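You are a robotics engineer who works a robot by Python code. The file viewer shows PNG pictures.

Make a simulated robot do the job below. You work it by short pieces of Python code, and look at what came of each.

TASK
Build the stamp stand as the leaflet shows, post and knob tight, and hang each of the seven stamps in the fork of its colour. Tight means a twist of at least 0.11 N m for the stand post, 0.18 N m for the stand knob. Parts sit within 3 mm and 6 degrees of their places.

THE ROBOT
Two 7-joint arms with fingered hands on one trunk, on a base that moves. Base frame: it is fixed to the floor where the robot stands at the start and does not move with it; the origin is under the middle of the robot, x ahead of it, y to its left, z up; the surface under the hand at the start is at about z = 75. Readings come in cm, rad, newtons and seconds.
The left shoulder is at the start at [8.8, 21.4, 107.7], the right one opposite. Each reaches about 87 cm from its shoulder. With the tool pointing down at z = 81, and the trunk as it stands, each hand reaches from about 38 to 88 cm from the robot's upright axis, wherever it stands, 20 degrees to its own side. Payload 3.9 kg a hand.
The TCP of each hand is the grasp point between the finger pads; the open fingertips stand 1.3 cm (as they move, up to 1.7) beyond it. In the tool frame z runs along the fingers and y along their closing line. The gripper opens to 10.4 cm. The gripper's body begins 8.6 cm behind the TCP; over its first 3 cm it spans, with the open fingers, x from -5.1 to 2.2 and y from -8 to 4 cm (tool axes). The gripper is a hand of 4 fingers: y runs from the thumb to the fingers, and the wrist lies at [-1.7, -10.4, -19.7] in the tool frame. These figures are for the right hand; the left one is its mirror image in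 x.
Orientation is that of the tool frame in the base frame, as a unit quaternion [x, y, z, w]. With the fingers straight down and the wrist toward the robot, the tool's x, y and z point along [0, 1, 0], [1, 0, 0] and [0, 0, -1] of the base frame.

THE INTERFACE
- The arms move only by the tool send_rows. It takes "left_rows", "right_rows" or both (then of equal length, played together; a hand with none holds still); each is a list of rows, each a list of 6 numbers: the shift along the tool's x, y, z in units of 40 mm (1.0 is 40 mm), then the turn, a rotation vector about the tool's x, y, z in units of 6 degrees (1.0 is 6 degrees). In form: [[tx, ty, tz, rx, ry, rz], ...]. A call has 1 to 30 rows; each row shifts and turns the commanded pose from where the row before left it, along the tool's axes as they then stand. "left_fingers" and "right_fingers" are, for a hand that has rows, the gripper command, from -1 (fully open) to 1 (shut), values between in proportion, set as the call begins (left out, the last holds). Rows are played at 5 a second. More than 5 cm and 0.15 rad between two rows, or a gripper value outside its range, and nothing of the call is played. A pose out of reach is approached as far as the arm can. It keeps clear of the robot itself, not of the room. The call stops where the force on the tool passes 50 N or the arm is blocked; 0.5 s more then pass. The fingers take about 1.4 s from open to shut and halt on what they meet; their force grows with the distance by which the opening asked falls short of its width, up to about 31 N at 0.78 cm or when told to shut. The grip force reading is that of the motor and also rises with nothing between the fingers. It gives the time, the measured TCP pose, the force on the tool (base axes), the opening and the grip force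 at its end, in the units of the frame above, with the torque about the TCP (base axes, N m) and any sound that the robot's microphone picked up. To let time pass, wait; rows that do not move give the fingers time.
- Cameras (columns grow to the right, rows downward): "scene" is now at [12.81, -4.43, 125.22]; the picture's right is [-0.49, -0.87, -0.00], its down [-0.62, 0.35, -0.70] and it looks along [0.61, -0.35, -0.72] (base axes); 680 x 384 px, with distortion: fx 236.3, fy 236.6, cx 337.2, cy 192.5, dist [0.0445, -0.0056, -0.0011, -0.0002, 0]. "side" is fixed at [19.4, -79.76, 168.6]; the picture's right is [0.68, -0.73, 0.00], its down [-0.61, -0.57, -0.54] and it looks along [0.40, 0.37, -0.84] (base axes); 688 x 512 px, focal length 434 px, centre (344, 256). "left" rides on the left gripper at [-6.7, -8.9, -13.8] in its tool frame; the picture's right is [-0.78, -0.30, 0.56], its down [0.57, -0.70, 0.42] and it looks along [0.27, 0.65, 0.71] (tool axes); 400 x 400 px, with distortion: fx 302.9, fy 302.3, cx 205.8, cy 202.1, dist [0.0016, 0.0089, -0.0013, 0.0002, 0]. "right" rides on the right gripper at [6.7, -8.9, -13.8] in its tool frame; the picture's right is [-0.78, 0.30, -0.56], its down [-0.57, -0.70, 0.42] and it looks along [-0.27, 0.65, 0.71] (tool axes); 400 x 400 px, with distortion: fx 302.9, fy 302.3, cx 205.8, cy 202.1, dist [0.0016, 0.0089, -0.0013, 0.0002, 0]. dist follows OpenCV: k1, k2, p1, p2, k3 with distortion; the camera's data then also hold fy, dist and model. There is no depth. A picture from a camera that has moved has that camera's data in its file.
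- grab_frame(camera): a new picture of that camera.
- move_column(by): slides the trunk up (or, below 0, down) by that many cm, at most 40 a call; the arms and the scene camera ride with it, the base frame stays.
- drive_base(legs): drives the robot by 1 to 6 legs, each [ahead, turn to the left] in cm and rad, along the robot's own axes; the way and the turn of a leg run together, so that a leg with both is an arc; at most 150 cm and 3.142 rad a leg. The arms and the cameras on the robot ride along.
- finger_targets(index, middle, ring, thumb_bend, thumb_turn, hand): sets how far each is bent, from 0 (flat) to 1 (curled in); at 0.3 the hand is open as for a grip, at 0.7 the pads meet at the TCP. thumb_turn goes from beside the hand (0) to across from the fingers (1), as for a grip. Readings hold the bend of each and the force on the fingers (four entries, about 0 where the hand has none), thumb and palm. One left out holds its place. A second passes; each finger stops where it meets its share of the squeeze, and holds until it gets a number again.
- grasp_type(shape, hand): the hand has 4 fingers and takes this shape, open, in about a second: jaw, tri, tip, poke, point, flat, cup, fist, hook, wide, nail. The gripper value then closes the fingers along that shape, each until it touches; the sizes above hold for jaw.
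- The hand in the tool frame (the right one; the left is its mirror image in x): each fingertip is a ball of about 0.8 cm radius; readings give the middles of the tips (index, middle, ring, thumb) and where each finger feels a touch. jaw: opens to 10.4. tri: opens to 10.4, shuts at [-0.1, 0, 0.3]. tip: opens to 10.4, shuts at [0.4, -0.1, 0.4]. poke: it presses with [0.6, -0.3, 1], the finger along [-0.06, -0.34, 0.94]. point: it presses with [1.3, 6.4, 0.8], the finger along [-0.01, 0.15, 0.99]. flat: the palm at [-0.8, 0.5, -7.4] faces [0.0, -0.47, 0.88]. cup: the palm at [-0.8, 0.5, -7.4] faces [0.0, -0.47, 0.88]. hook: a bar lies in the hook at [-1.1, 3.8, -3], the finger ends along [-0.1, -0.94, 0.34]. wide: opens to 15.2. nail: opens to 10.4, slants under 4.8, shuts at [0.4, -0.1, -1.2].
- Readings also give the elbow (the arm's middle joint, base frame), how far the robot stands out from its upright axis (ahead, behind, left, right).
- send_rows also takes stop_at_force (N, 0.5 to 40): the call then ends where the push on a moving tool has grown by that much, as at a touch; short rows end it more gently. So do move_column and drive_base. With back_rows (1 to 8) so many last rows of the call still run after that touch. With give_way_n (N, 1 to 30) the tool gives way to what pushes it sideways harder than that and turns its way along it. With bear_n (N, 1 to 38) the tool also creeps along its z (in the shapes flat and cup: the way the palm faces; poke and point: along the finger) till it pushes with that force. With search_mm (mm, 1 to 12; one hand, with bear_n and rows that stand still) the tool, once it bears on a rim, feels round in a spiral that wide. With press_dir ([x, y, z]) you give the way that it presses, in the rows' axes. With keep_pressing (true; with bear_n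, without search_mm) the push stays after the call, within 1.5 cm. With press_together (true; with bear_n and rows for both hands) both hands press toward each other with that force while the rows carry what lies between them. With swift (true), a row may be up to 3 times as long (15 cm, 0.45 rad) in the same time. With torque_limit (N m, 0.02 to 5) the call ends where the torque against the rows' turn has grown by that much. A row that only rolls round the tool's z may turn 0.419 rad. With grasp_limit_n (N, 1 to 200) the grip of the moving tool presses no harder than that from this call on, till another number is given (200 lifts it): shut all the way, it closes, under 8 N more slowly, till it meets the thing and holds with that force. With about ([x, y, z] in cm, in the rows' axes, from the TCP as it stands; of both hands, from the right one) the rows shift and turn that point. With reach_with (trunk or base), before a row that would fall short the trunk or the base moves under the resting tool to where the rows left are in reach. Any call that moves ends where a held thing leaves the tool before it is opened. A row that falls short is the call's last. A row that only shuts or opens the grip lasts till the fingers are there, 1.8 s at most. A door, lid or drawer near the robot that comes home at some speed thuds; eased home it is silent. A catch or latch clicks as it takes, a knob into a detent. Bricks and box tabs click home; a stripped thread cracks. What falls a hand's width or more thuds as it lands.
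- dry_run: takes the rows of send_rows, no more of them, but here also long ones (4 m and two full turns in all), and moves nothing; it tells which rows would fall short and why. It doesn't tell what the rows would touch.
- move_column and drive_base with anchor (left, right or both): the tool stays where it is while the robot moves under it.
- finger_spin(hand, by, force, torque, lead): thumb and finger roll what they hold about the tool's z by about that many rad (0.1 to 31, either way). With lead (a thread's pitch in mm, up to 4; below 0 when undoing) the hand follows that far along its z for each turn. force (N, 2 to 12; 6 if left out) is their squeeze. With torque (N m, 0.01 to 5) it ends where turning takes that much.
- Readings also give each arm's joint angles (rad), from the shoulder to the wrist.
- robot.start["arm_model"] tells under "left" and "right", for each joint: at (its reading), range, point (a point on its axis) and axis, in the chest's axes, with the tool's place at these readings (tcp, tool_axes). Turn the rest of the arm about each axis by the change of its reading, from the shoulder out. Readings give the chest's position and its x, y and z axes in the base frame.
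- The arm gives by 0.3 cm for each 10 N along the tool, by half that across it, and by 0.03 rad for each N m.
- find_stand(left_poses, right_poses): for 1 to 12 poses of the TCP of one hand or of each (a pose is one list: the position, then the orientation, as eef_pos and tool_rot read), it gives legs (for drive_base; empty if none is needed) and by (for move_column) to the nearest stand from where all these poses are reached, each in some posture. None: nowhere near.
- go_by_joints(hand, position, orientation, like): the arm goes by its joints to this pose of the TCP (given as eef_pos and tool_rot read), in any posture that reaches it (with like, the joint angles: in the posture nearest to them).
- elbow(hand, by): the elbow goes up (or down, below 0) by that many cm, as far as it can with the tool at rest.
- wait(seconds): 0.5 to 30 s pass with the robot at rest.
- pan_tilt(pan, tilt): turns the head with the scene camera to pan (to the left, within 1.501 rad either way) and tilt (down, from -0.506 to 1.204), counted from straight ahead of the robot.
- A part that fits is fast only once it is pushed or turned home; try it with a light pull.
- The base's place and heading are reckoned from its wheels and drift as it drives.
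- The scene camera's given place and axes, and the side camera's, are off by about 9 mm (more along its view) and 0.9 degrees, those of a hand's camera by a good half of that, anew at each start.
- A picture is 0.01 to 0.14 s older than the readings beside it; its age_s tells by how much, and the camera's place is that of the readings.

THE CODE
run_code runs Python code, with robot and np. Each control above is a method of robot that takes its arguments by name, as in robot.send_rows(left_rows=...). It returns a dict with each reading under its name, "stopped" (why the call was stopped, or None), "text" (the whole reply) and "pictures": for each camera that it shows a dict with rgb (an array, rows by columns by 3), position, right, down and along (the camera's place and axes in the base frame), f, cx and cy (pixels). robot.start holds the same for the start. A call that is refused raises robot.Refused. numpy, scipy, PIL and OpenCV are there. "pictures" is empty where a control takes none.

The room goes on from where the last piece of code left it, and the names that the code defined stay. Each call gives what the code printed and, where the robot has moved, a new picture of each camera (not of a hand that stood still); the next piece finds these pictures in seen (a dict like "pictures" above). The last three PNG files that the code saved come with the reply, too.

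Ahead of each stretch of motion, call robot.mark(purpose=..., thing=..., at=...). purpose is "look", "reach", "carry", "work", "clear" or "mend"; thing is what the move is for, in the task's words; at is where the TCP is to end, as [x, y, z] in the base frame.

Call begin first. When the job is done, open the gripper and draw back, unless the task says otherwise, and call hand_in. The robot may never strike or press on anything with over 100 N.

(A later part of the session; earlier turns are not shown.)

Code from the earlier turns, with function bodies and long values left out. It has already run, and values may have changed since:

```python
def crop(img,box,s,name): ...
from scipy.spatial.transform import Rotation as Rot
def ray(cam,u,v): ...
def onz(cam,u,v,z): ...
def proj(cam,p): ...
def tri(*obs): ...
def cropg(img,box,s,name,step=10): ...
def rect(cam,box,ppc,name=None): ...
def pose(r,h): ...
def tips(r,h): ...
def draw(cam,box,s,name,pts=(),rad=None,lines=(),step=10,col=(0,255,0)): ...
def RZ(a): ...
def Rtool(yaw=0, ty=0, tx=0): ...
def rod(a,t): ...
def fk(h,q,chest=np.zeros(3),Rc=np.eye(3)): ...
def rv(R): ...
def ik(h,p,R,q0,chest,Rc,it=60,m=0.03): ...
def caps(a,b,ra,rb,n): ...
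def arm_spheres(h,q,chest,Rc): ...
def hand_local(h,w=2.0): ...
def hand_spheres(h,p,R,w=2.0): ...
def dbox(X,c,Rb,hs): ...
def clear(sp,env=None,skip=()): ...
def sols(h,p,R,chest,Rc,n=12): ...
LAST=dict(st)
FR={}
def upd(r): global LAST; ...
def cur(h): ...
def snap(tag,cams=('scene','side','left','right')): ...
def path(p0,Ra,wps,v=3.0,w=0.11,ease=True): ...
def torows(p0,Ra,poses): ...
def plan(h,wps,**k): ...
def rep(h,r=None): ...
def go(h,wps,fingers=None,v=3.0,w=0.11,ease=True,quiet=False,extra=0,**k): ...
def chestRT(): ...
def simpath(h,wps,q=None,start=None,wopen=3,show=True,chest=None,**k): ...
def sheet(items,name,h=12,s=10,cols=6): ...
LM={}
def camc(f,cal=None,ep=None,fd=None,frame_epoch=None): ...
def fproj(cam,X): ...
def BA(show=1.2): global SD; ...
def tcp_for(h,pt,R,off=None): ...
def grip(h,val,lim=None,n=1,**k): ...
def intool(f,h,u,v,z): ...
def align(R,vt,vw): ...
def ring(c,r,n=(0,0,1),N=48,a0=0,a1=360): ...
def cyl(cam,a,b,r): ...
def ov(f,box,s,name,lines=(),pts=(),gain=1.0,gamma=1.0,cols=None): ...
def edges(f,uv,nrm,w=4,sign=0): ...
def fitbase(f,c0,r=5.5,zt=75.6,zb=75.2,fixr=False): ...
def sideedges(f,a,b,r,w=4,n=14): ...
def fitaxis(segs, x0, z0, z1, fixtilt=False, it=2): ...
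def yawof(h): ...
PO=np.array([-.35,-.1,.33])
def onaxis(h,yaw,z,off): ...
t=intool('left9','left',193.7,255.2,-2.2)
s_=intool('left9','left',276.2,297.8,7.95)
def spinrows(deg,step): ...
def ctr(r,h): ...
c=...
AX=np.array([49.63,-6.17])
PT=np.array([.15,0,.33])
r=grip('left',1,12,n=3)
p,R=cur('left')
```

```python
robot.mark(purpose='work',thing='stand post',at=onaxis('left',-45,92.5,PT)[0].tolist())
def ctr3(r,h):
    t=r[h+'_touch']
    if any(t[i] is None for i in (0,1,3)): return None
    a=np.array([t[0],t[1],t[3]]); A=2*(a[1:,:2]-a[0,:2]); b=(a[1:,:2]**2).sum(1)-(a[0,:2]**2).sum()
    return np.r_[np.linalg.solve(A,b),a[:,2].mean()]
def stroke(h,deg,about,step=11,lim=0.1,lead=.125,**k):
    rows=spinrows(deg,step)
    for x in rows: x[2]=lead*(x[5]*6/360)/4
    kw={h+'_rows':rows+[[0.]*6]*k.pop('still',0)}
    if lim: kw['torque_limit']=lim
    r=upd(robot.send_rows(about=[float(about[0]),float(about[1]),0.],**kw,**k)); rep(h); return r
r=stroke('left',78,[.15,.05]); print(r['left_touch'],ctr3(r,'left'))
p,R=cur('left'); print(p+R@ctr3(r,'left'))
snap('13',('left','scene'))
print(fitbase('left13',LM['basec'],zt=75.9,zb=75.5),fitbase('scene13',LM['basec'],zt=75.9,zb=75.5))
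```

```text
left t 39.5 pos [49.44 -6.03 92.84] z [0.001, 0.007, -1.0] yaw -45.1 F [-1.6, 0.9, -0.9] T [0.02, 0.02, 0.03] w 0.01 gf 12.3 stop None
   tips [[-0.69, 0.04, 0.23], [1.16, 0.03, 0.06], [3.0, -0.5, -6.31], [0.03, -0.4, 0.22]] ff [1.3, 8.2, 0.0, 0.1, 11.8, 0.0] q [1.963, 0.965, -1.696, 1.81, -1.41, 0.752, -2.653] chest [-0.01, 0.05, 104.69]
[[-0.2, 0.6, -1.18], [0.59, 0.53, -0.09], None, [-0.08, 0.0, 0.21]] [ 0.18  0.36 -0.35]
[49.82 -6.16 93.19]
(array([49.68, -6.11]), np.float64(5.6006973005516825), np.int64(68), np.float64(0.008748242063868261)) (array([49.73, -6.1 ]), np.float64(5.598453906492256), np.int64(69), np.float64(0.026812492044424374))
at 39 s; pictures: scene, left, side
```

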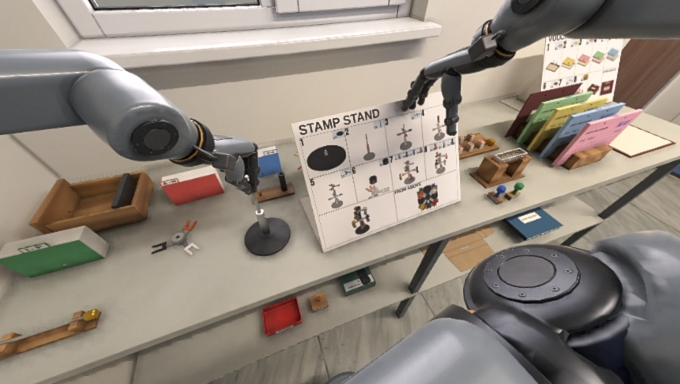

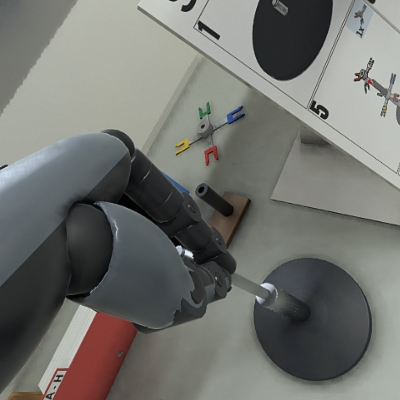

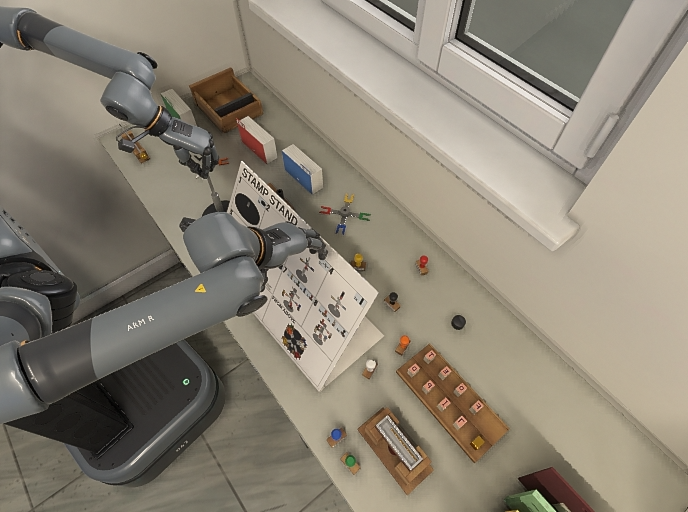

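```python
AX=np.array([49.72,-6.14]); PT=np.array([.18,.25,.33]); ZG=92.45
def arc(h,y1,z,off,step,lead0=1):
    p,R=cur(h); y0=yawof(h); n=int(np.ceil(abs(y1-y0)/step))+1; w=np.ones(n); w[0]=w[-1]=.5; s=np.cumsum(w)/w.sum()
    e=p-onaxis(h,y0,z,off)[0]; dR=Rot.from_matrix(R@Rtool(y0).T).as_rotvec(); rows=[]; c,Rc=p+R@off,R
    for a in s:
        k=max(0,1-a*2.5); R2=Rot.from_rotvec(dR*k).as_matrix()@Rtool(y0+(y1-y0)*a); c2=np.r_[AX,z]+(p+R@off-np.r_[AX,z])*k
        rows.append([float(x) for x in np.r_[Rc.T@(c2-c)/4,Rot.from_matrix(Rc.T@R2).as_rotvec()/np.radians(6)]]); c,Rc=c2,R2
    return rows
def back(h,y1,z,off,openv,step=20):
    # pure rolls about the axis, then the small centring
    rows=[[0.]*6]+spinrows(yawof(h)-y1,step)
    p,R=cur(h); Rn=RZ(y1-yawof(h))@R; c=p+R@off
    e=np.r_[AX,z]-c; dR=Rot.from_matrix(Rn.T@Rtool(y1)).as_rotvec()
    rows.append([float(x) for x in np.r_[Rn.T@e/4,dR/np.radians(6)]])
    return upd(robot.send_rows(**{h+'_rows':rows,h+'_fingers':openv},about=[float(x) for x in off]))
def turn(h,deg,off,force,lim,step=12,lead=.125):
    rows=spinrows(deg,step)
    for x in rows: x[2]=lead*(x[5]*6/360)/4
    return upd(robot.send_rows(**{h+'_rows':[[0.]*6]*2+rows,h+'_fingers':1},about=[float(x) for x in off],grasp_limit_n=force,torque_limit=lim))
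r=back('left',150,ZG,PT,.5); rep('left'); p,R=cur('left'); print(p+R@PT)
r=turn('left',195,PT,10,.1); rep('left'); print(r['left_touch'],ctr3(r,'left'))
snap('14',('left','scene'))
print(fitbase('left14',LM['basec'],zt=75.9,zb=75.5),fitbase('scene14',LM['basec'],zt=75.9,zb=75.5))
sheet([('sh','left13',266,294),('sh','left14',266,294),('bt','left13',300,312),('bt','left14',300,312),('sh','scene13',259,212),('sh','scene14',259,212)],'a.png',h=20,s=10,cols=2)
```

```text
left t 43.1 pos [50.13 -6.2  92.84] z [0.0, 0.007, -1.0] yaw 150.5 F [0.7, 0.2, -0.3] T [0.02, 0.02, -0.01] w 2.77 gf 0.0 stop None
   tips [[-0.89, 2.12, 0.49], [1.11, 2.07, 0.31], [2.96, -0.73, -5.37], [0.02, -2.16, 0.26]] ff [0.0, 0.0, 0.0, 0.1, 0.0, 0.0] q [2.03, 0.169, -2.119, 0.714, -0.487, 2.009, 0.187] chest [-0.01, -0.04, 104.52]
[49.82 -6.23 92.51]
left t 48.6 pos [49.42 -6.13 92.69] z [0.001, 0.007, -1.0] yaw -45.1 F [-2.4, 1.3, -0.5] T [-0.02, 0.03, 0.02] w 0.02 gf 9.6 stop None
   tips [[-0.68, 0.69, 0.3], [1.14, 0.19, 0.14], [2.99, -0.51, -6.48], [-0.35, -0.31, 0.18]] ff [4.3, 9.9, 0.1, 0.0, 8.6, 0.1] q [2.056, 0.951, -1.805, 1.81, -1.339, 0.688, -2.676] chest [0.09, 0.02, 104.62]
[[-0.17, 0.62, 0.4], [0.56, 0.63, -0.01], None, [0.06, 0.2, 0.26]] [0.2  0.55 0.22]
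(array([49.6 , -5.99]), np.float64(5.591034435679), np.int64(68), np.float64(0.010135606383094853)) (array([49.81, -6.07]), np.float64(5.596516336691416), np.int64(68), np.float64(0.02431795124346392))
at 49 s; pictures: scene, side, a.png
```

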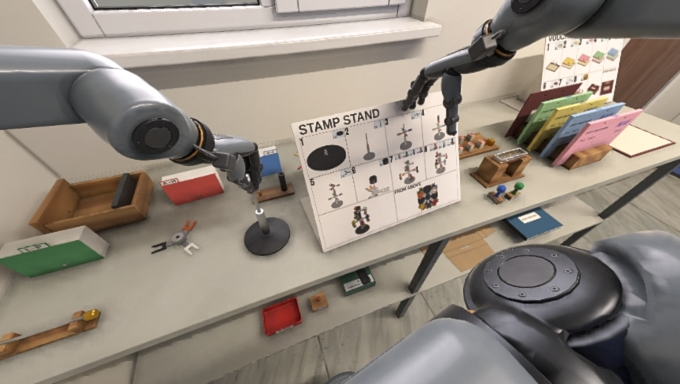

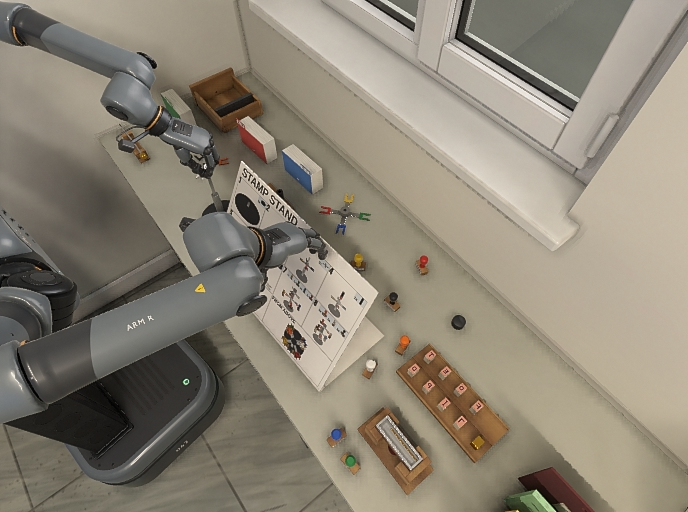

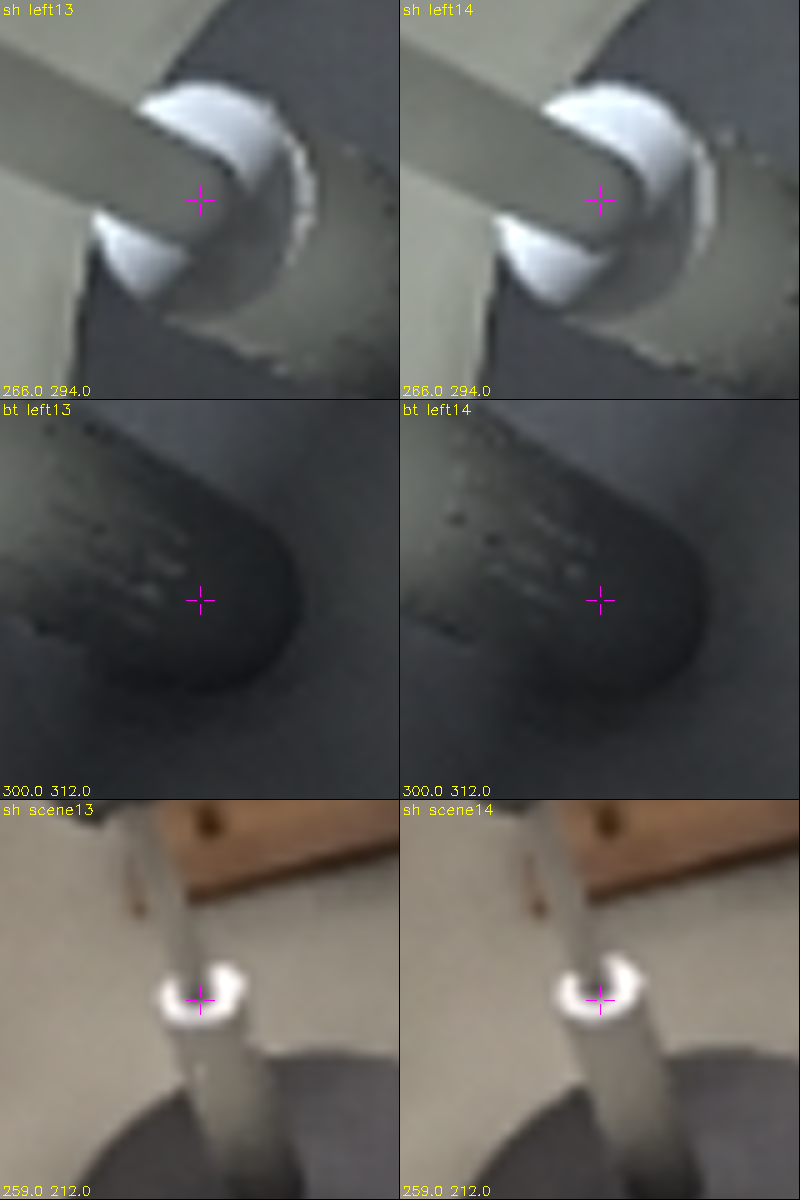

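```python
PT=np.array([.2,.42,.33]); AX=np.array([49.72,-6.15])
for k in range(2):
    ZG-=.05
    r=back('left',145,ZG,PT,.5); p,R=cur('left'); print(p+R@PT)
    r=turn('left',195,PT,9,.1); rep('left'); c=ctr3(r,'left'); p,R=cur('left'); print(c,None if c is None else p+R@c)
    if r['stopped']: break
snap('15',('left','scene','side'))
print(fitbase('left15',LM['basec'],zt=75.9,zb=75.5),fitbase('scene15',LM['basec'],zt=75.9,zb=75.5))
sheet([('sh','scene7',259,212),('sh','scene11',259,212),('sh','scene15',259,212),('bt','scene7',266,232),('bt','scene11',266,232),('bt','scene15',266,232)],'a.png',h=12,s=16,cols=3)
ov('left15',(220,250,380,390),7,'b.png',[ring(np.r_[AX,85.1],.88),ring(np.r_[AX,77.5],.88),ring(np.r_[AX,76.7],2.2)],gain=2,gamma=.8)
```

```text
[49.91 -6.31 92.52]
left t 57.5 pos [49.43 -6.04 92.9 ] z [0.008, 0.014, -1.0] yaw -49.9 F [-2.2, 2.2, 0.0] T [0.02, 0.03, 0.0] w 0.0 gf 9.5 stop None
   tips [[-0.66, 0.3, 0.39], [1.07, -0.03, 0.18], [3.08, -0.51, -6.46], [-0.07, -0.4, 0.22]] ff [7.0, 10.1, 0.0, 0.0, 6.6, 0.0] q [2.004, 0.967, -1.763, 1.798, -1.297, 0.695, -2.817] chest [0.07, 0.07, 104.61]
[0.18 0.8  0.02] [50.09 -6.53 92.88]
[49.68 -6.18 92.36]
left t 66.5 pos [49.34 -5.84 92.45] z [0.005, 0.027, -1.0] yaw -49.7 F [-0.8, 1.8, 0.1] T [-0.01, 0.03, 0.02] w 0.0 gf 9.0 stop None
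   tips [[-0.71, 0.75, 0.35], [1.09, 0.06, 0.22], [2.93, -0.53, -6.33], [-0.17, -0.35, 0.23]] ff [5.2, 8.9, 0.0, 0.1, 6.4, 0.1] q [2.002, 0.962, -1.761, 1.801, -1.312, 0.705, -2.803] chest [0.07, 0.1, 104.67]
[0.19 0.6  0.16] [49.87 -6.17 92.29]
(array([49.85, -5.87]), np.float64(5.6060461119113185), np.int64(69), np.float64(0.012673019979331457)) (array([49.86, -5.97]), np.float64(5.615087116716146), np.int64(69), np.float64(0.023340569384219023))
at 67 s; pictures: scene, left, side, a.png, b.png
```

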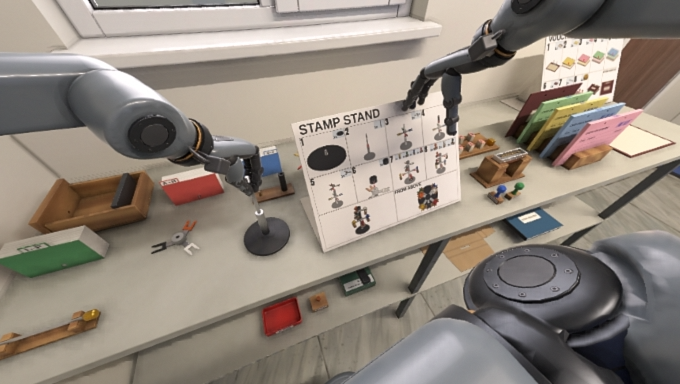

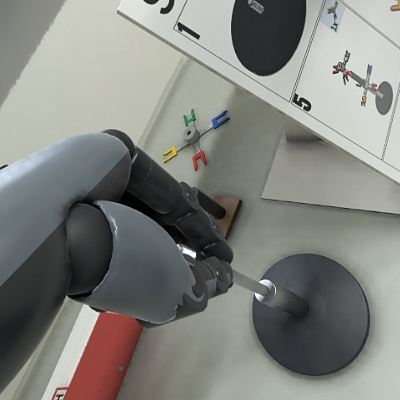

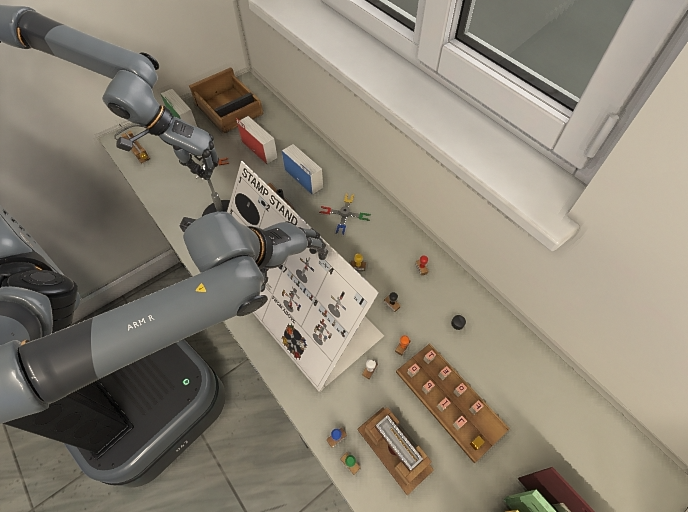

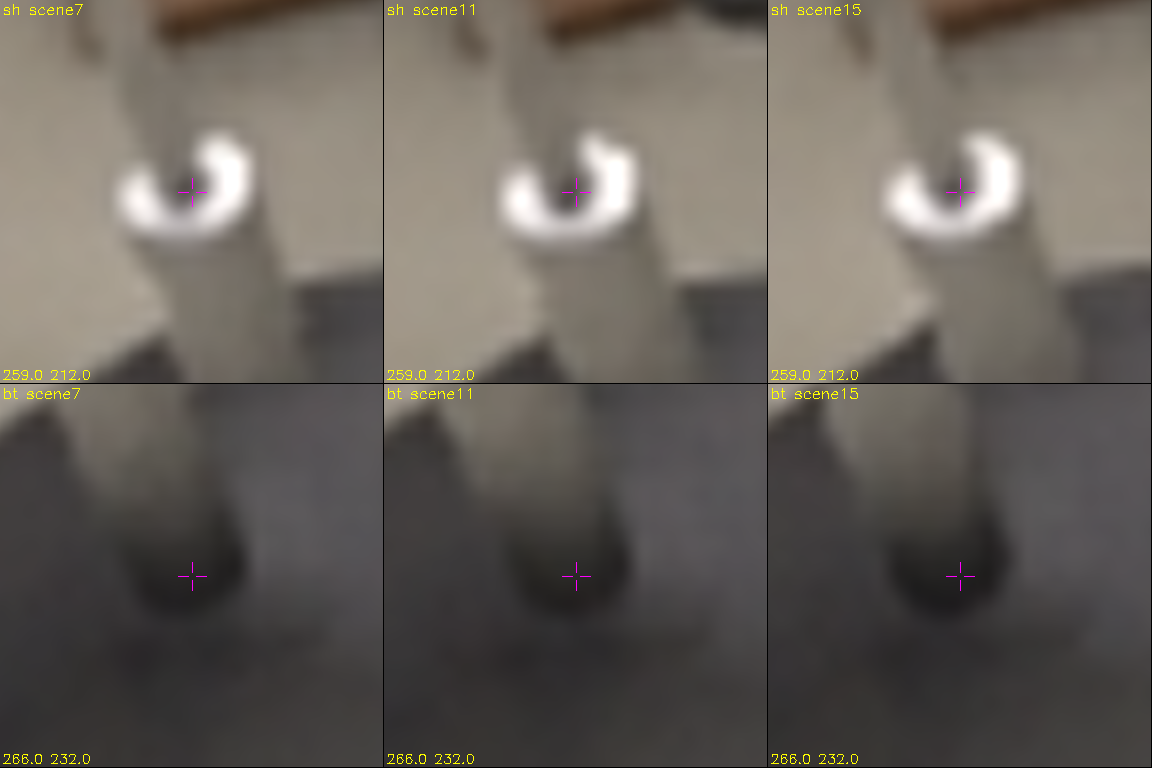

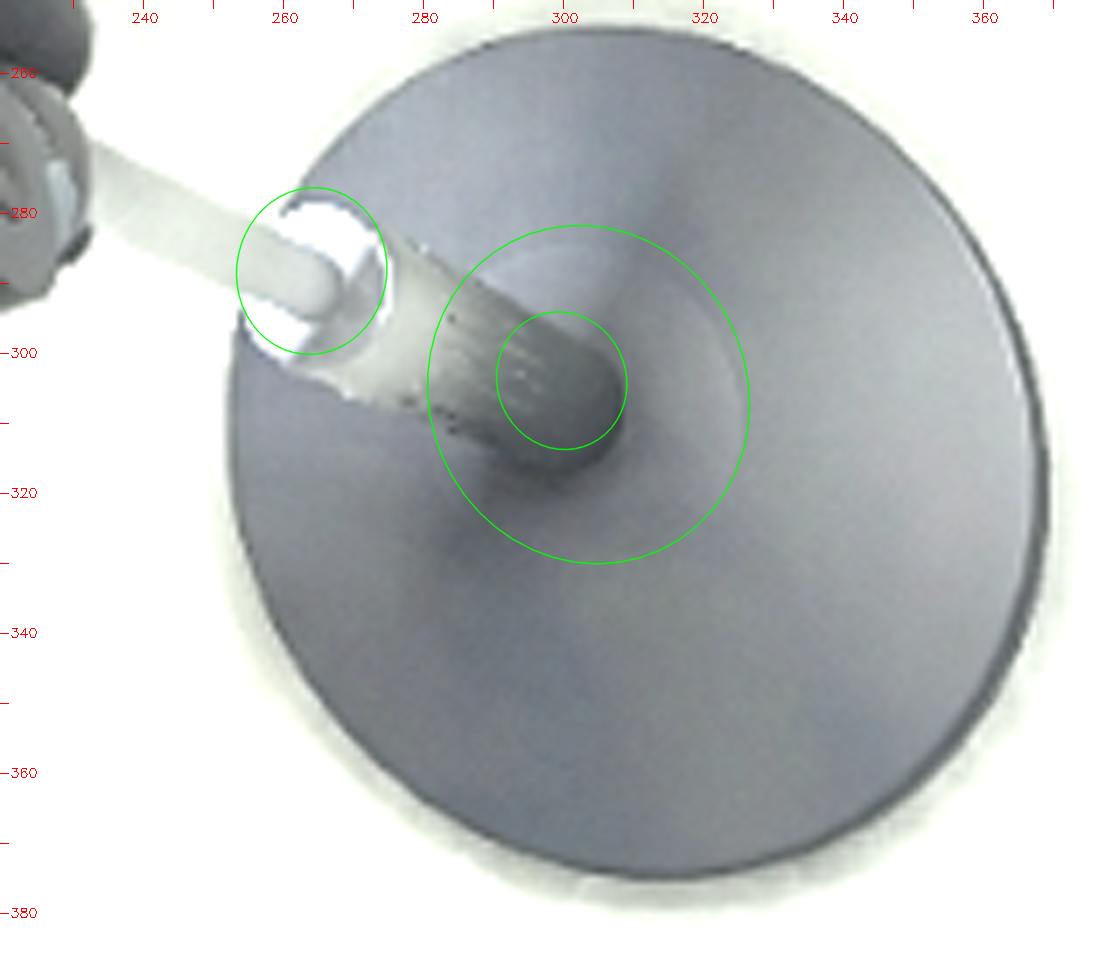

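```python
print(LAST['left_touch'])
r=grip('left',.5,n=2)
snap('16',('left','scene','side'))
for f in ['left16','scene16']: print(fitbase(f,LM['basec'],zt=75.9,zb=75.5))
items=[]
for f in ['left9','left11','left16']:
    c=fitbase(f,LM['basec'],zt=75.9,zb=75.5)[0]
    for lab,z in [('top',95.4),('sh',85.1),('bt',77.5)]: items.append((lab,f,*proj(camc(f),np.r_[c,z])))
def sheetg(items,name,gain=1.,gamma=1.,**k):
    keep={f:FR[f]['rgb'] for _,f,_,_ in items}
    for f in keep: FR[f]['rgb']=(np.clip(keep[f]/255.*gain,0,1)**gamma*255).astype(np.uint8)
    sheet(items,name,**k)
    for f in keep: FR[f]['rgb']=keep[f]
sheetg(items,'a.png',1.2,.65,h=16,s=12,cols=3)
items=[]
for f in ['scene11','scene16']:
    c=fitbase(f,LM['basec'],zt=75.9,zb=75.5)[0]
    for lab,z in [('top',95.4),('sh',85.1),('bt',77.5)]: items.append((lab,f,*proj(camc(f),np.r_[c,z])))
sheetg(items,'b.png',1.1,.8,h=10,s=18,cols=3)
```

```text
[[-0.17, 0.58, 0.38], [0.55, 0.57, -0.13], None, [0.18, 0.24, 0.22]]
left t 67.7 pos [49.32 -5.87 92.6 ] z [0.007, 0.028, -1.0] yaw -49.9 F [-1.0, -0.8, 0.3] T [-0.01, 0.01, 0.0] w 2.74 gf 0.1 stop None
   tips [[-0.89, 1.97, 0.38], [1.07, 2.09, 0.41], [3.0, -0.68, -5.29], [0.02, -2.21, 0.35]] ff [0.0, 0.1, 0.0, 0.0, 0.0, 0.0] q [2.005, 0.962, -1.761, 1.801, -1.312, 0.707, -2.801] chest [0.03, 0.05, 104.67]
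(array([49.71, -6.  ]), np.float64(5.597306730751419), np.int64(69), np.float64(0.0101637571312585))
(array([49.82, -5.98]), np.float64(5.5956224442988445), np.int64(69), np.float64(0.026200233357047686))
at 68 s; pictures: scene, left, side, a.png, b.png
```

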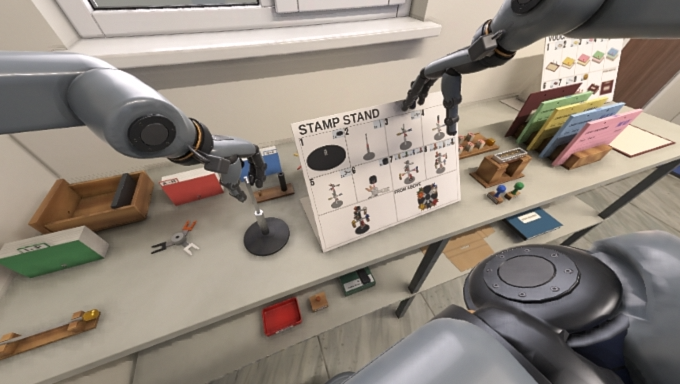

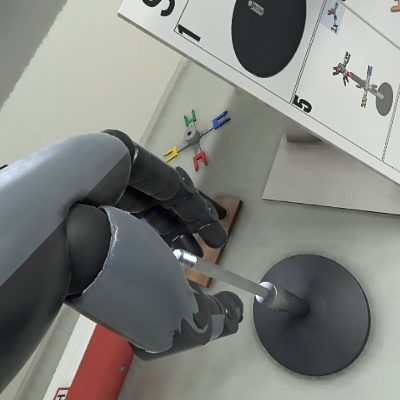

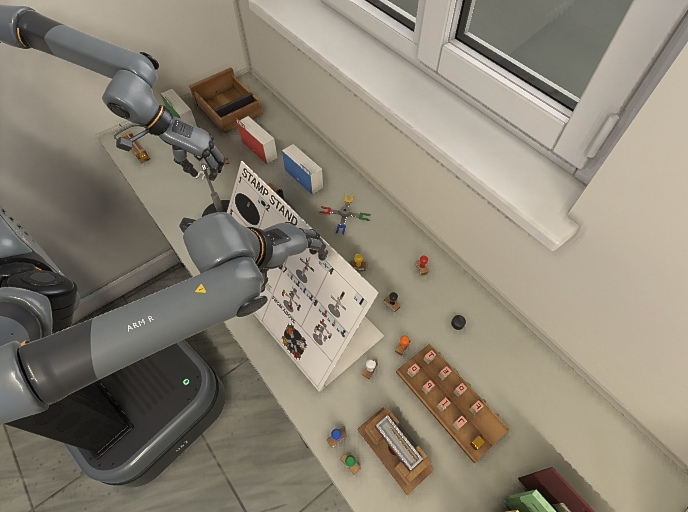

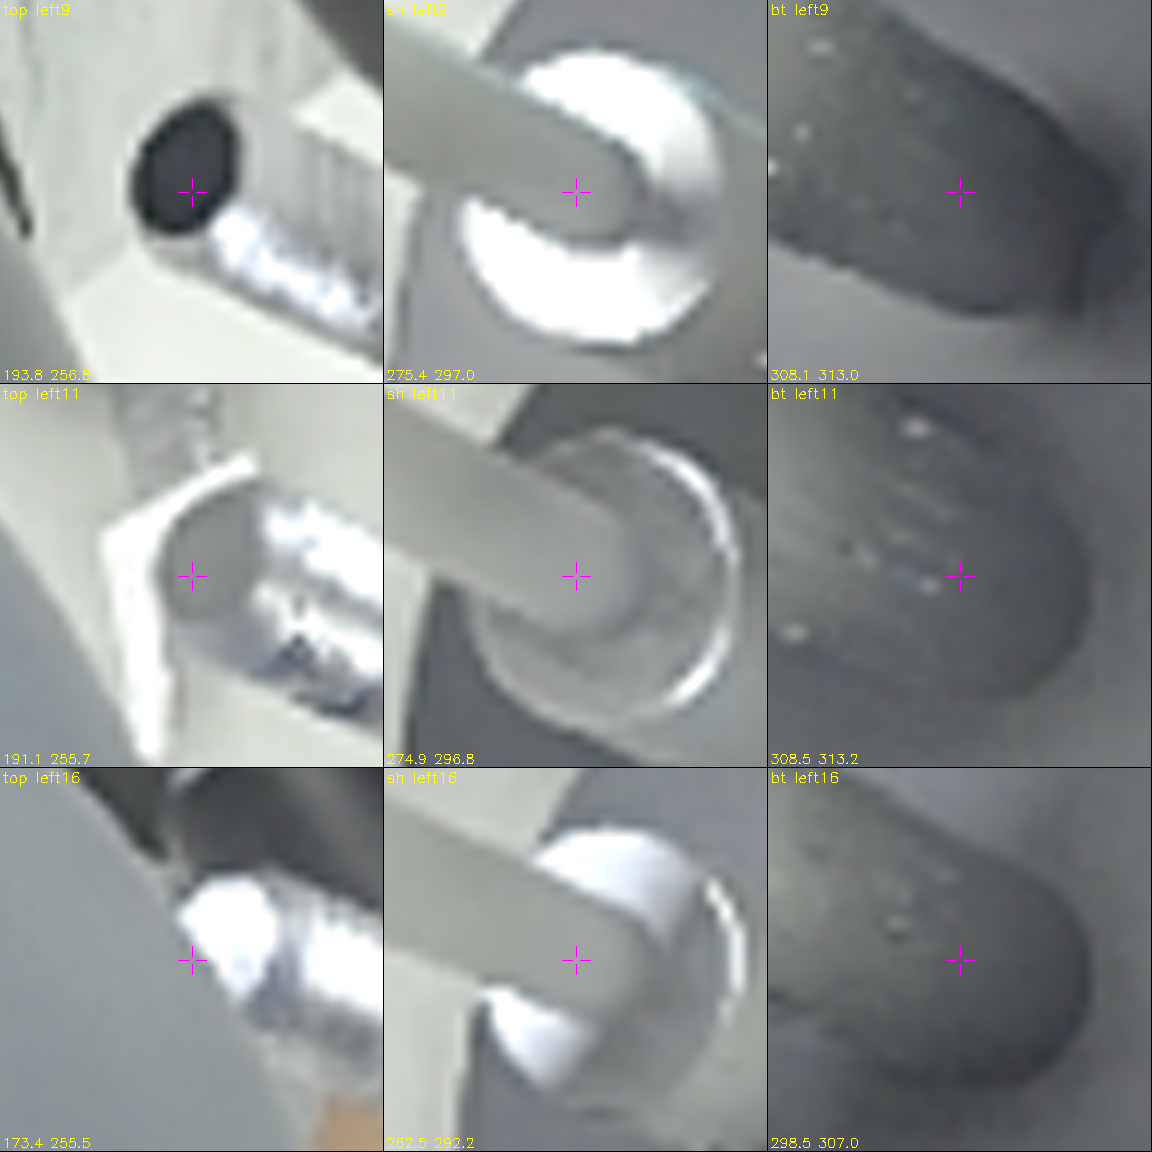

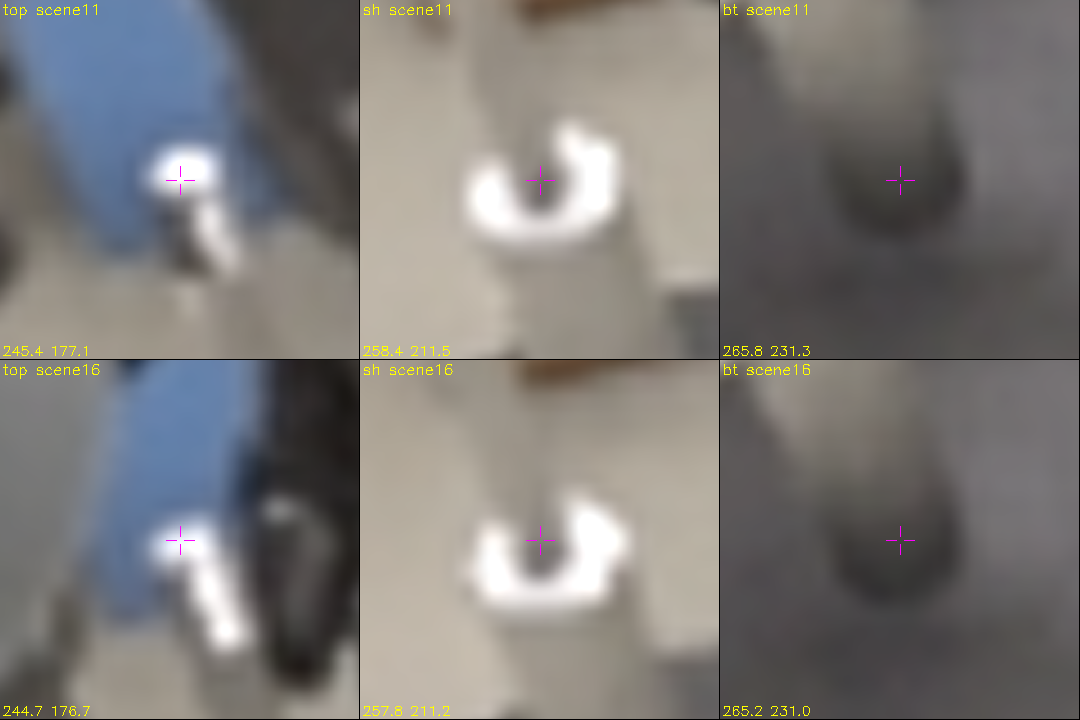

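```python
AX=np.array([49.8,-6.05])
q0=np.array(LAST['left_joint angles']); c0,Rc=chestRT()
for dz in (0,6,12,18):
    c=c0+[0,0,dz]; q=q0.copy()
    for k in np.linspace(0,1,6): q,e=ik('left',*cur('left'),q,c0+[0,0,dz*k],Rc)
    out=[]
    for y in np.arange(-50,300,10):
        p,R=onaxis('left',y,92.3,PT); q,e=ik('left',p,R,q,c,Rc,m=.1)
        if e>.1: break
        out.append((y,q[3],q[5],q[6],clear(arm_spheres('left',q,c,Rc))[0],clear(hand_spheres('left',p,R,2),skip=('table',))[0]))
    out=np.array(out); print(dz,'max yaw',out[-1,0],'min elbow',out[:,1].min().round(2),'max q6',out[:,2].max().round(2),'q7',out[[0,-1],3],'clear',out[:,4].min().round(1),out[:,5].min().round(1))
```

```text
0 max yaw 130.0 min elbow 0.83 max q6 1.91 q7 [-2.82 -0.27] clear 3.5 3.1
6 max yaw 290.0 min elbow 0.74 max q6 1.91 q7 [-2.73  2.08] clear 3.5 3.1
12 max yaw 290.0 min elbow 0.65 max q6 1.91 q7 [-2.6   2.53] clear 3.5 3.1
18 max yaw 290.0 min elbow 0.51 max q6 1.91 q7 [-2.44  2.84] clear 3.5 3.1
at 68 s; pictures: none, as the robot has not moved
```

```python
robot.mark(purpose='work',thing='stand post',at=[49.5,-5.9,92.6])
r=upd(robot.move_column(by=11,anchor='left')); rep('left'); rep('right')
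wps=[onaxis('left',y,92.3,PT) for y in list(np.arange(-50,291,20))]
print(robot.dry_run(left_rows=torows(*cur('left'),wps))['text'])
wps=[onaxis('left',y,92.3,PT) for y in list(np.arange(-50,291,34))+list(np.arange(256,-60,-34))]
print(robot.dry_run(left_rows=torows(*cur('left'),wps))['text'])
```

```text
left t 70.0 pos [49.35 -5.91 92.65] z [0.007, 0.028, -1.0] yaw -49.7 F [1.1, 0.6, -0.1] T [0.01, -0.02, -0.01] w 2.76 gf 0.1 stop None
   tips [[-0.93, 2.07, 0.42], [1.07, 2.09, 0.41], [3.0, -0.68, -5.29], [0.02, -2.21, 0.35]] ff [0.0, 0.0, 0.1, 0.0, 0.0, 0.0] q [1.925, 0.826, -1.92, 1.791, -1.548, 0.497, -2.602] chest [-0.05, 0.02, 115.66]
right t 70.0 pos [ 42.15 -43.59 112.37] z [-0.001, 0.001, -1.0] yaw 0.1 F [0.0, 0.1, 0.2] T [-0.01, -0.01, -0.02] w 10.35 gf 0.2 stop None
   tips [[1.17, 5.88, 0.22], [-1.11, 5.96, 0.43], [-3.51, 5.95, 0.02], [0.03, -5.96, 0.07]] ff [0.0, 0.0, 0.1, 0.1, 0.1, 0.1] q [0.819, 2.56, -1.007, 2.011, -0.686, 0.768, 2.819] chest [-0.05, 0.02, 115.66]
every row is in reach
left fingertips at the last pose, as now bent (base frame): [[49.2, -8.0, 92.2], [51.1, -7.3, 92.2], [52.0, -4.0, 98.0], [48.6, -3.6, 92.3]]
every row is in reach
left fingertips at the last pose, as now bent (base frame): [[49.9, -8.0, 92.2], [51.5, -6.7, 92.2], [51.1, -3.4, 98.0], [47.9, -4.2, 92.4]]
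at 70 s; pictures: scene, right, side
```

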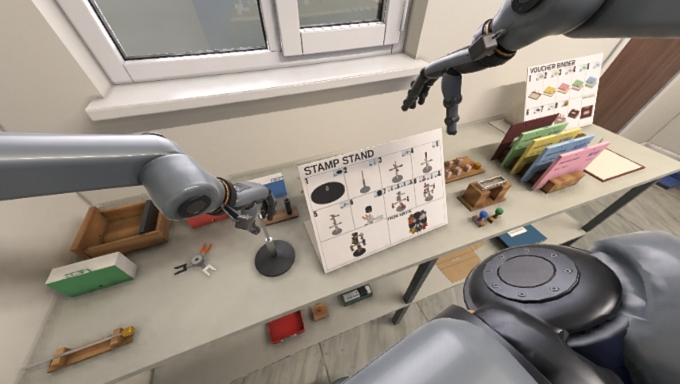

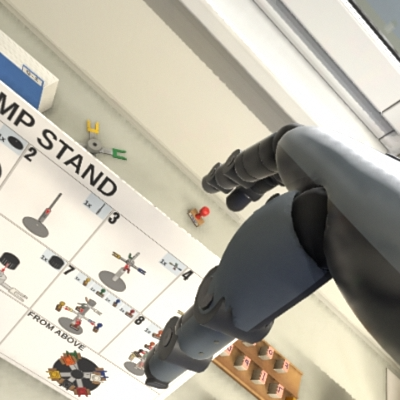

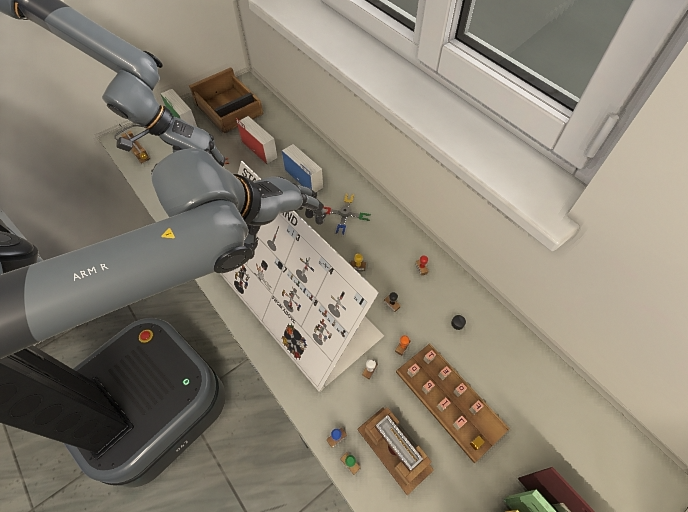

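```python
def back(h,deg,z,off,openv,step=20,wait=1):
    p,R=cur(h); c=p+R@off; e=np.r_[AX,z]-c; dR=Rot.from_matrix(R.T@Rtool(yawof(h))).as_rotvec()
    rows=[[0.]*6]*wait+[[float(x) for x in np.r_[R.T@e/4,dR/np.radians(6)]]]+spinrows(-deg,step)
    return upd(robot.send_rows(**{h+'_rows':rows,h+'_fingers':openv},about=[float(x) for x in off]))
def turn(h,deg,off,force,lim,step=13,lead=.11,pre=.12):
    rows=spinrows(deg,step)
    for x in rows: x[2]=lead*(x[5]*6/360)/4
    rows[0][2]+=pre/4
    return upd(robot.send_rows(**{h+'_rows':[[0.]*6]*2+rows,h+'_fingers':1},about=[float(x) for x in off],grasp_limit_n=force,torque_limit=lim))
AX=np.array([49.8,-6.07]); PT=np.array([.2,.45,.33]); ZG=92.35
r=back('left',335,ZG,PT,.5,wait=0); rep('left'); p,R=cur('left'); print(p+R@PT)
snap('17',('left','scene','right','side'))
r=turn('left',335,PT,9,.1); rep('left'); c=ctr3(r,'left'); p,R=cur('left'); print(r['left_touch'],c,None if c is None else p+R@c)
snap('18',('left','scene'))
for f in ['left17','scene17','left18','scene18']: print(fitbase(f,LM['basec'],zt=75.9,zb=75.5))
```

```text
left t 74.4 pos [49.43 -5.7  92.78] z [-0.004, -0.003, -1.0] yaw -74.6 F [0.5, 0.2, 0.2] T [-0.03, -0.02, -0.03] w 2.76 gf 0.0 stop None
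   tips [[-0.93, 2.07, 0.42], [1.07, 2.09, 0.41], [3.0, -0.68, -5.29], [0.02, -2.21, 0.35]] ff [0.0, 0.0, 0.0, 0.1, 0.0, 0.0] q [1.808, 0.869, -1.957, 1.712, -0.824, 0.44, 2.534] chest [0.02, 0.06, 115.84]
[49.74 -6.08 92.45]
left t 82.0 pos [49.23 -5.68 92.61] z [-0.004, 0.005, -1.0] yaw -49.7 F [0.6, 2.2, 0.0] T [0.05, -0.01, 0.01] w 0.01 gf 6.7 stop None
   tips [[-0.7, 0.3, 0.4], [1.06, 0.55, 0.33], [2.99, -0.53, -6.4], [-0.13, -0.45, 0.17]] ff [2.5, 6.6, 0.0, 0.1, 4.5, 0.0] q [1.888, 0.848, -1.892, 1.796, -1.555, 0.496, -2.616] chest [0.01, 0.06, 115.81]
[[-0.14, 0.77, -1.06], [0.59, 0.61, 0.18], None, [-0.1, 0.19, 0.18]] [ 0.18  0.5  -0.23] [49.7  -5.94 92.84]
(array([49.57, -6.05]), np.float64(5.591774687571657), np.int64(70), np.float64(0.010591804962942764))
(array([49.84, -5.94]), np.float64(5.611426548496153), np.int64(72), np.float64(0.033120533465603064))
(array([49.75, -6.04]), np.float64(5.587743876670542), np.int64(70), np.float64(0.008577423370690784))
(array([49.86, -5.97]), np.float64(5.609522165701471), np.int64(72), np.float64(0.029097519752173007))
at 82 s; pictures: scene, left, side
```

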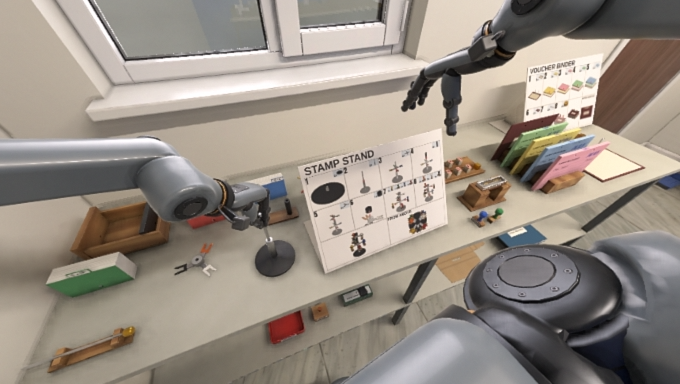

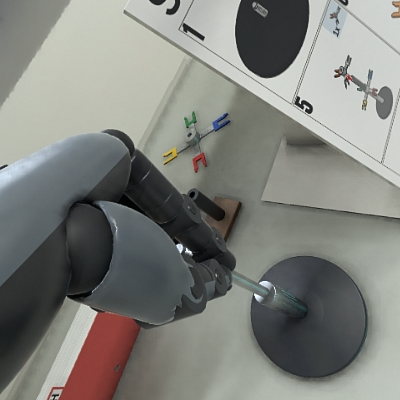

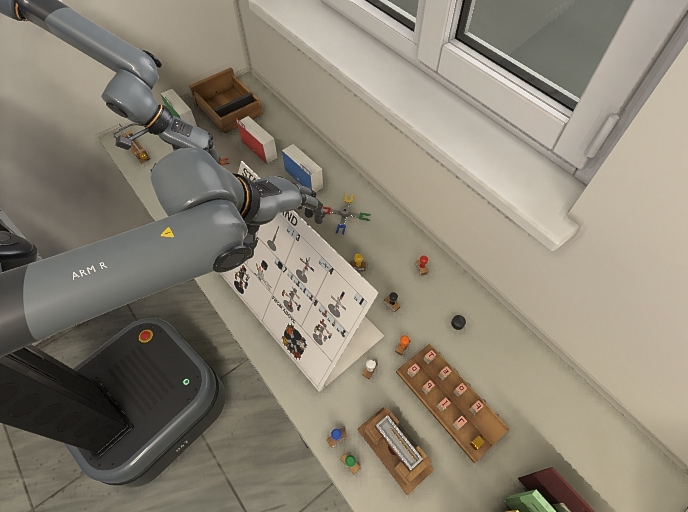

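```python
AX=np.array([49.78,-6.03])
for k in range(2):
    ZG-=.1
    r=back('left',335,ZG,PT,.5); p,R=cur('left'); print(p+R@PT,yawof('left'))
    snap('19%d'%k,('left','scene'))
    r=turn('left',335,PT,10,.1); rep('left'); c=ctr3(r,'left'); p,R=cur('left'); print(r['left_touch'],c,None if c is None else p+R@c)
    if r['stopped']: break
snap('20',('left','scene'))
items=[]
for f in ['left17','left190','left191']:
    if f not in FR: continue
    c=fitbase(f,LM['basec'],zt=75.9,zb=75.5)[0]; print(c)
    for lab,z in [('top',95.2),('sh',84.9),('bt',77.3)]: items.append((lab,f,*proj(camc(f),np.r_[c,z])))
sheetg(items,'a.png',1.2,.65,h=16,s=12,cols=3)
```

```text
[49.77 -6.24 92.23] -74.37157658198436
left t 94.4 pos [49.29 -5.95 92.38] z [0.008, -0.005, -1.0] yaw -49.7 F [-1.3, 2.6, 0.1] T [-0.03, -0.04, -0.01] w 0.0 gf 10.4 stop None
   tips [[-0.7, -0.12, 0.3], [1.11, 0.04, 0.1], [2.92, -0.41, -6.33], [0.09, -0.39, 0.14]] ff [3.0, 0.2, 0.1, 0.0, 0.1, 0.0] q [1.878, 0.845, -1.885, 1.798, -1.593, 0.487, -2.583] chest [0.03, 0.01, 115.76]
[[-0.23, 0.99, -1.28], None, None, None] None None
[49.95 -6.05 92.23] -74.37237716688283
left t 106.9 pos [49.38 -5.75 92.34] z [-0.007, 0.006, -1.0] yaw -49.4 F [-1.9, 1.8, 0.2] T [0.03, 0.05, 0.0] w 0.0 gf 10.9 stop None
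   tips [[-0.68, 0.53, 0.29], [1.17, 0.21, 0.16], [3.01, -0.4, -6.47], [-0.29, -0.22, 0.19]] ff [0.0, 9.7, 0.0, 0.0, 8.8, 0.0] q [1.864, 0.85, -1.869, 1.791, -1.569, 0.511, -2.616] chest [-0.04, 0.02, 115.61]
[None, [0.58, 0.7, 0.07], None, [-0.1, 0.16, 0.19]] None None
[49.57 -6.05]
[49.65 -5.96]
[49.66 -5.98]
at 107 s; pictures: scene, side, a.png
```

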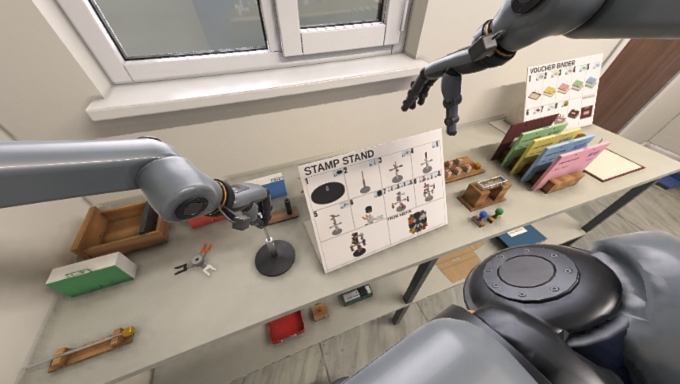

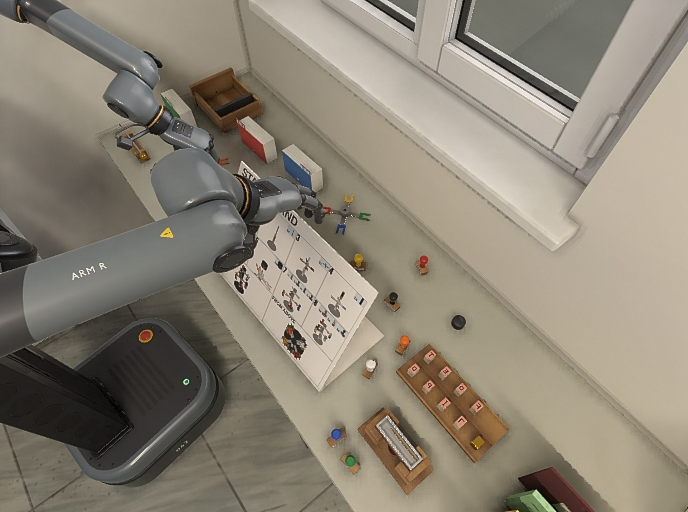

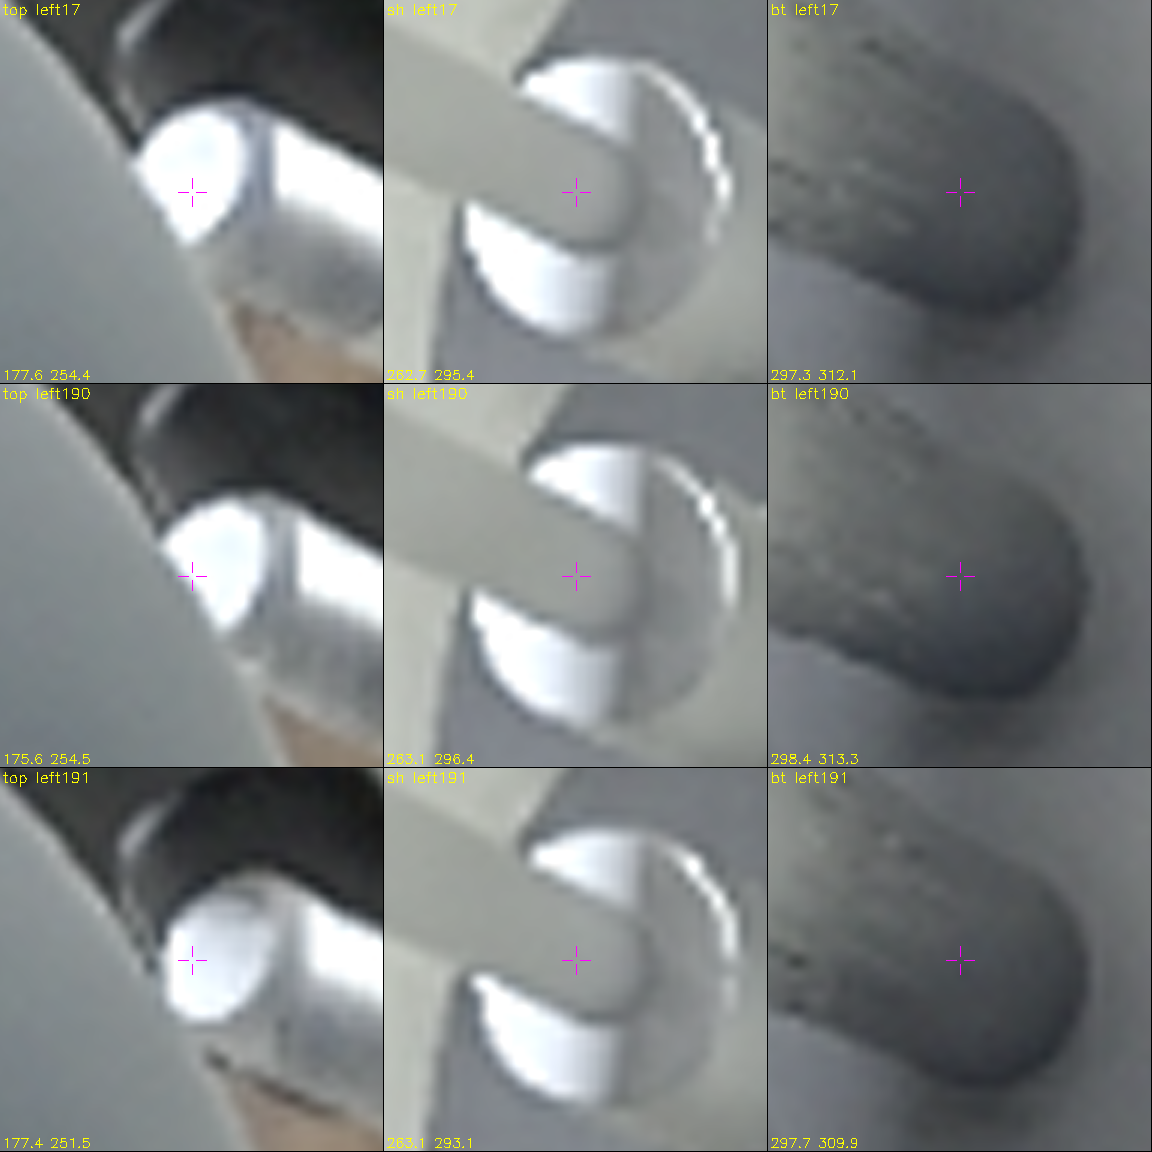

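```python
r=grip('left',.5,n=1)
snap('21',('left','scene'))
items=[]
for f in ['left16','left191','left21']:
    c=fitbase(f,LM['basec'],zt=75.9,zb=75.5)[0]; print(c)
    for lab,z in [('top',95.0),('sh',84.7),('bt',77.1)]: items.append((lab,f,*proj(camc(f),np.r_[c,z])))
sheetg(items,'a.png',1.2,.65,h=16,s=12,cols=3)
c=fitbase('left21',LM['basec'],zt=75.9,zb=75.5)[0]
ov('left21',(250,260,350,350),12,'b.png',[ring(np.r_[c,76.9],.88),ring(np.r_[c,76.9],2.12)],gain=2,gamma=.8)
c=fitbase('left6',LM['basec'],zt=75.9,zb=75.5)[0]
ov('left6',(270,280,370,370),12,'c.png',[ring(np.r_[c,76.9],.38),ring(np.r_[c,76.9],2.12)],gain=2,gamma=.8)
```

```text
left t 108.2 pos [49.46 -5.85 92.26] z [-0.009, 0.001, -1.0] yaw -49.3 F [0.9, -0.5, -0.1] T [-0.04, -0.02, -0.01] w 2.97 gf 0.1 stop None
   tips [[-0.89, 2.24, 0.41], [1.04, 2.23, 0.41], [2.98, -0.71, -5.48], [-0.03, -2.22, 0.23]] ff [0.0, 0.0, 0.0, 0.1, 0.0, 0.0] q [1.862, 0.846, -1.869, 1.787, -1.569, 0.51, -2.609] chest [0.01, -0.01, 115.58]
[49.71 -6.  ]
[49.66 -5.98]
[49.87 -5.9 ]
at 108 s; pictures: scene, left, side, a.png, b.png, c.png
```

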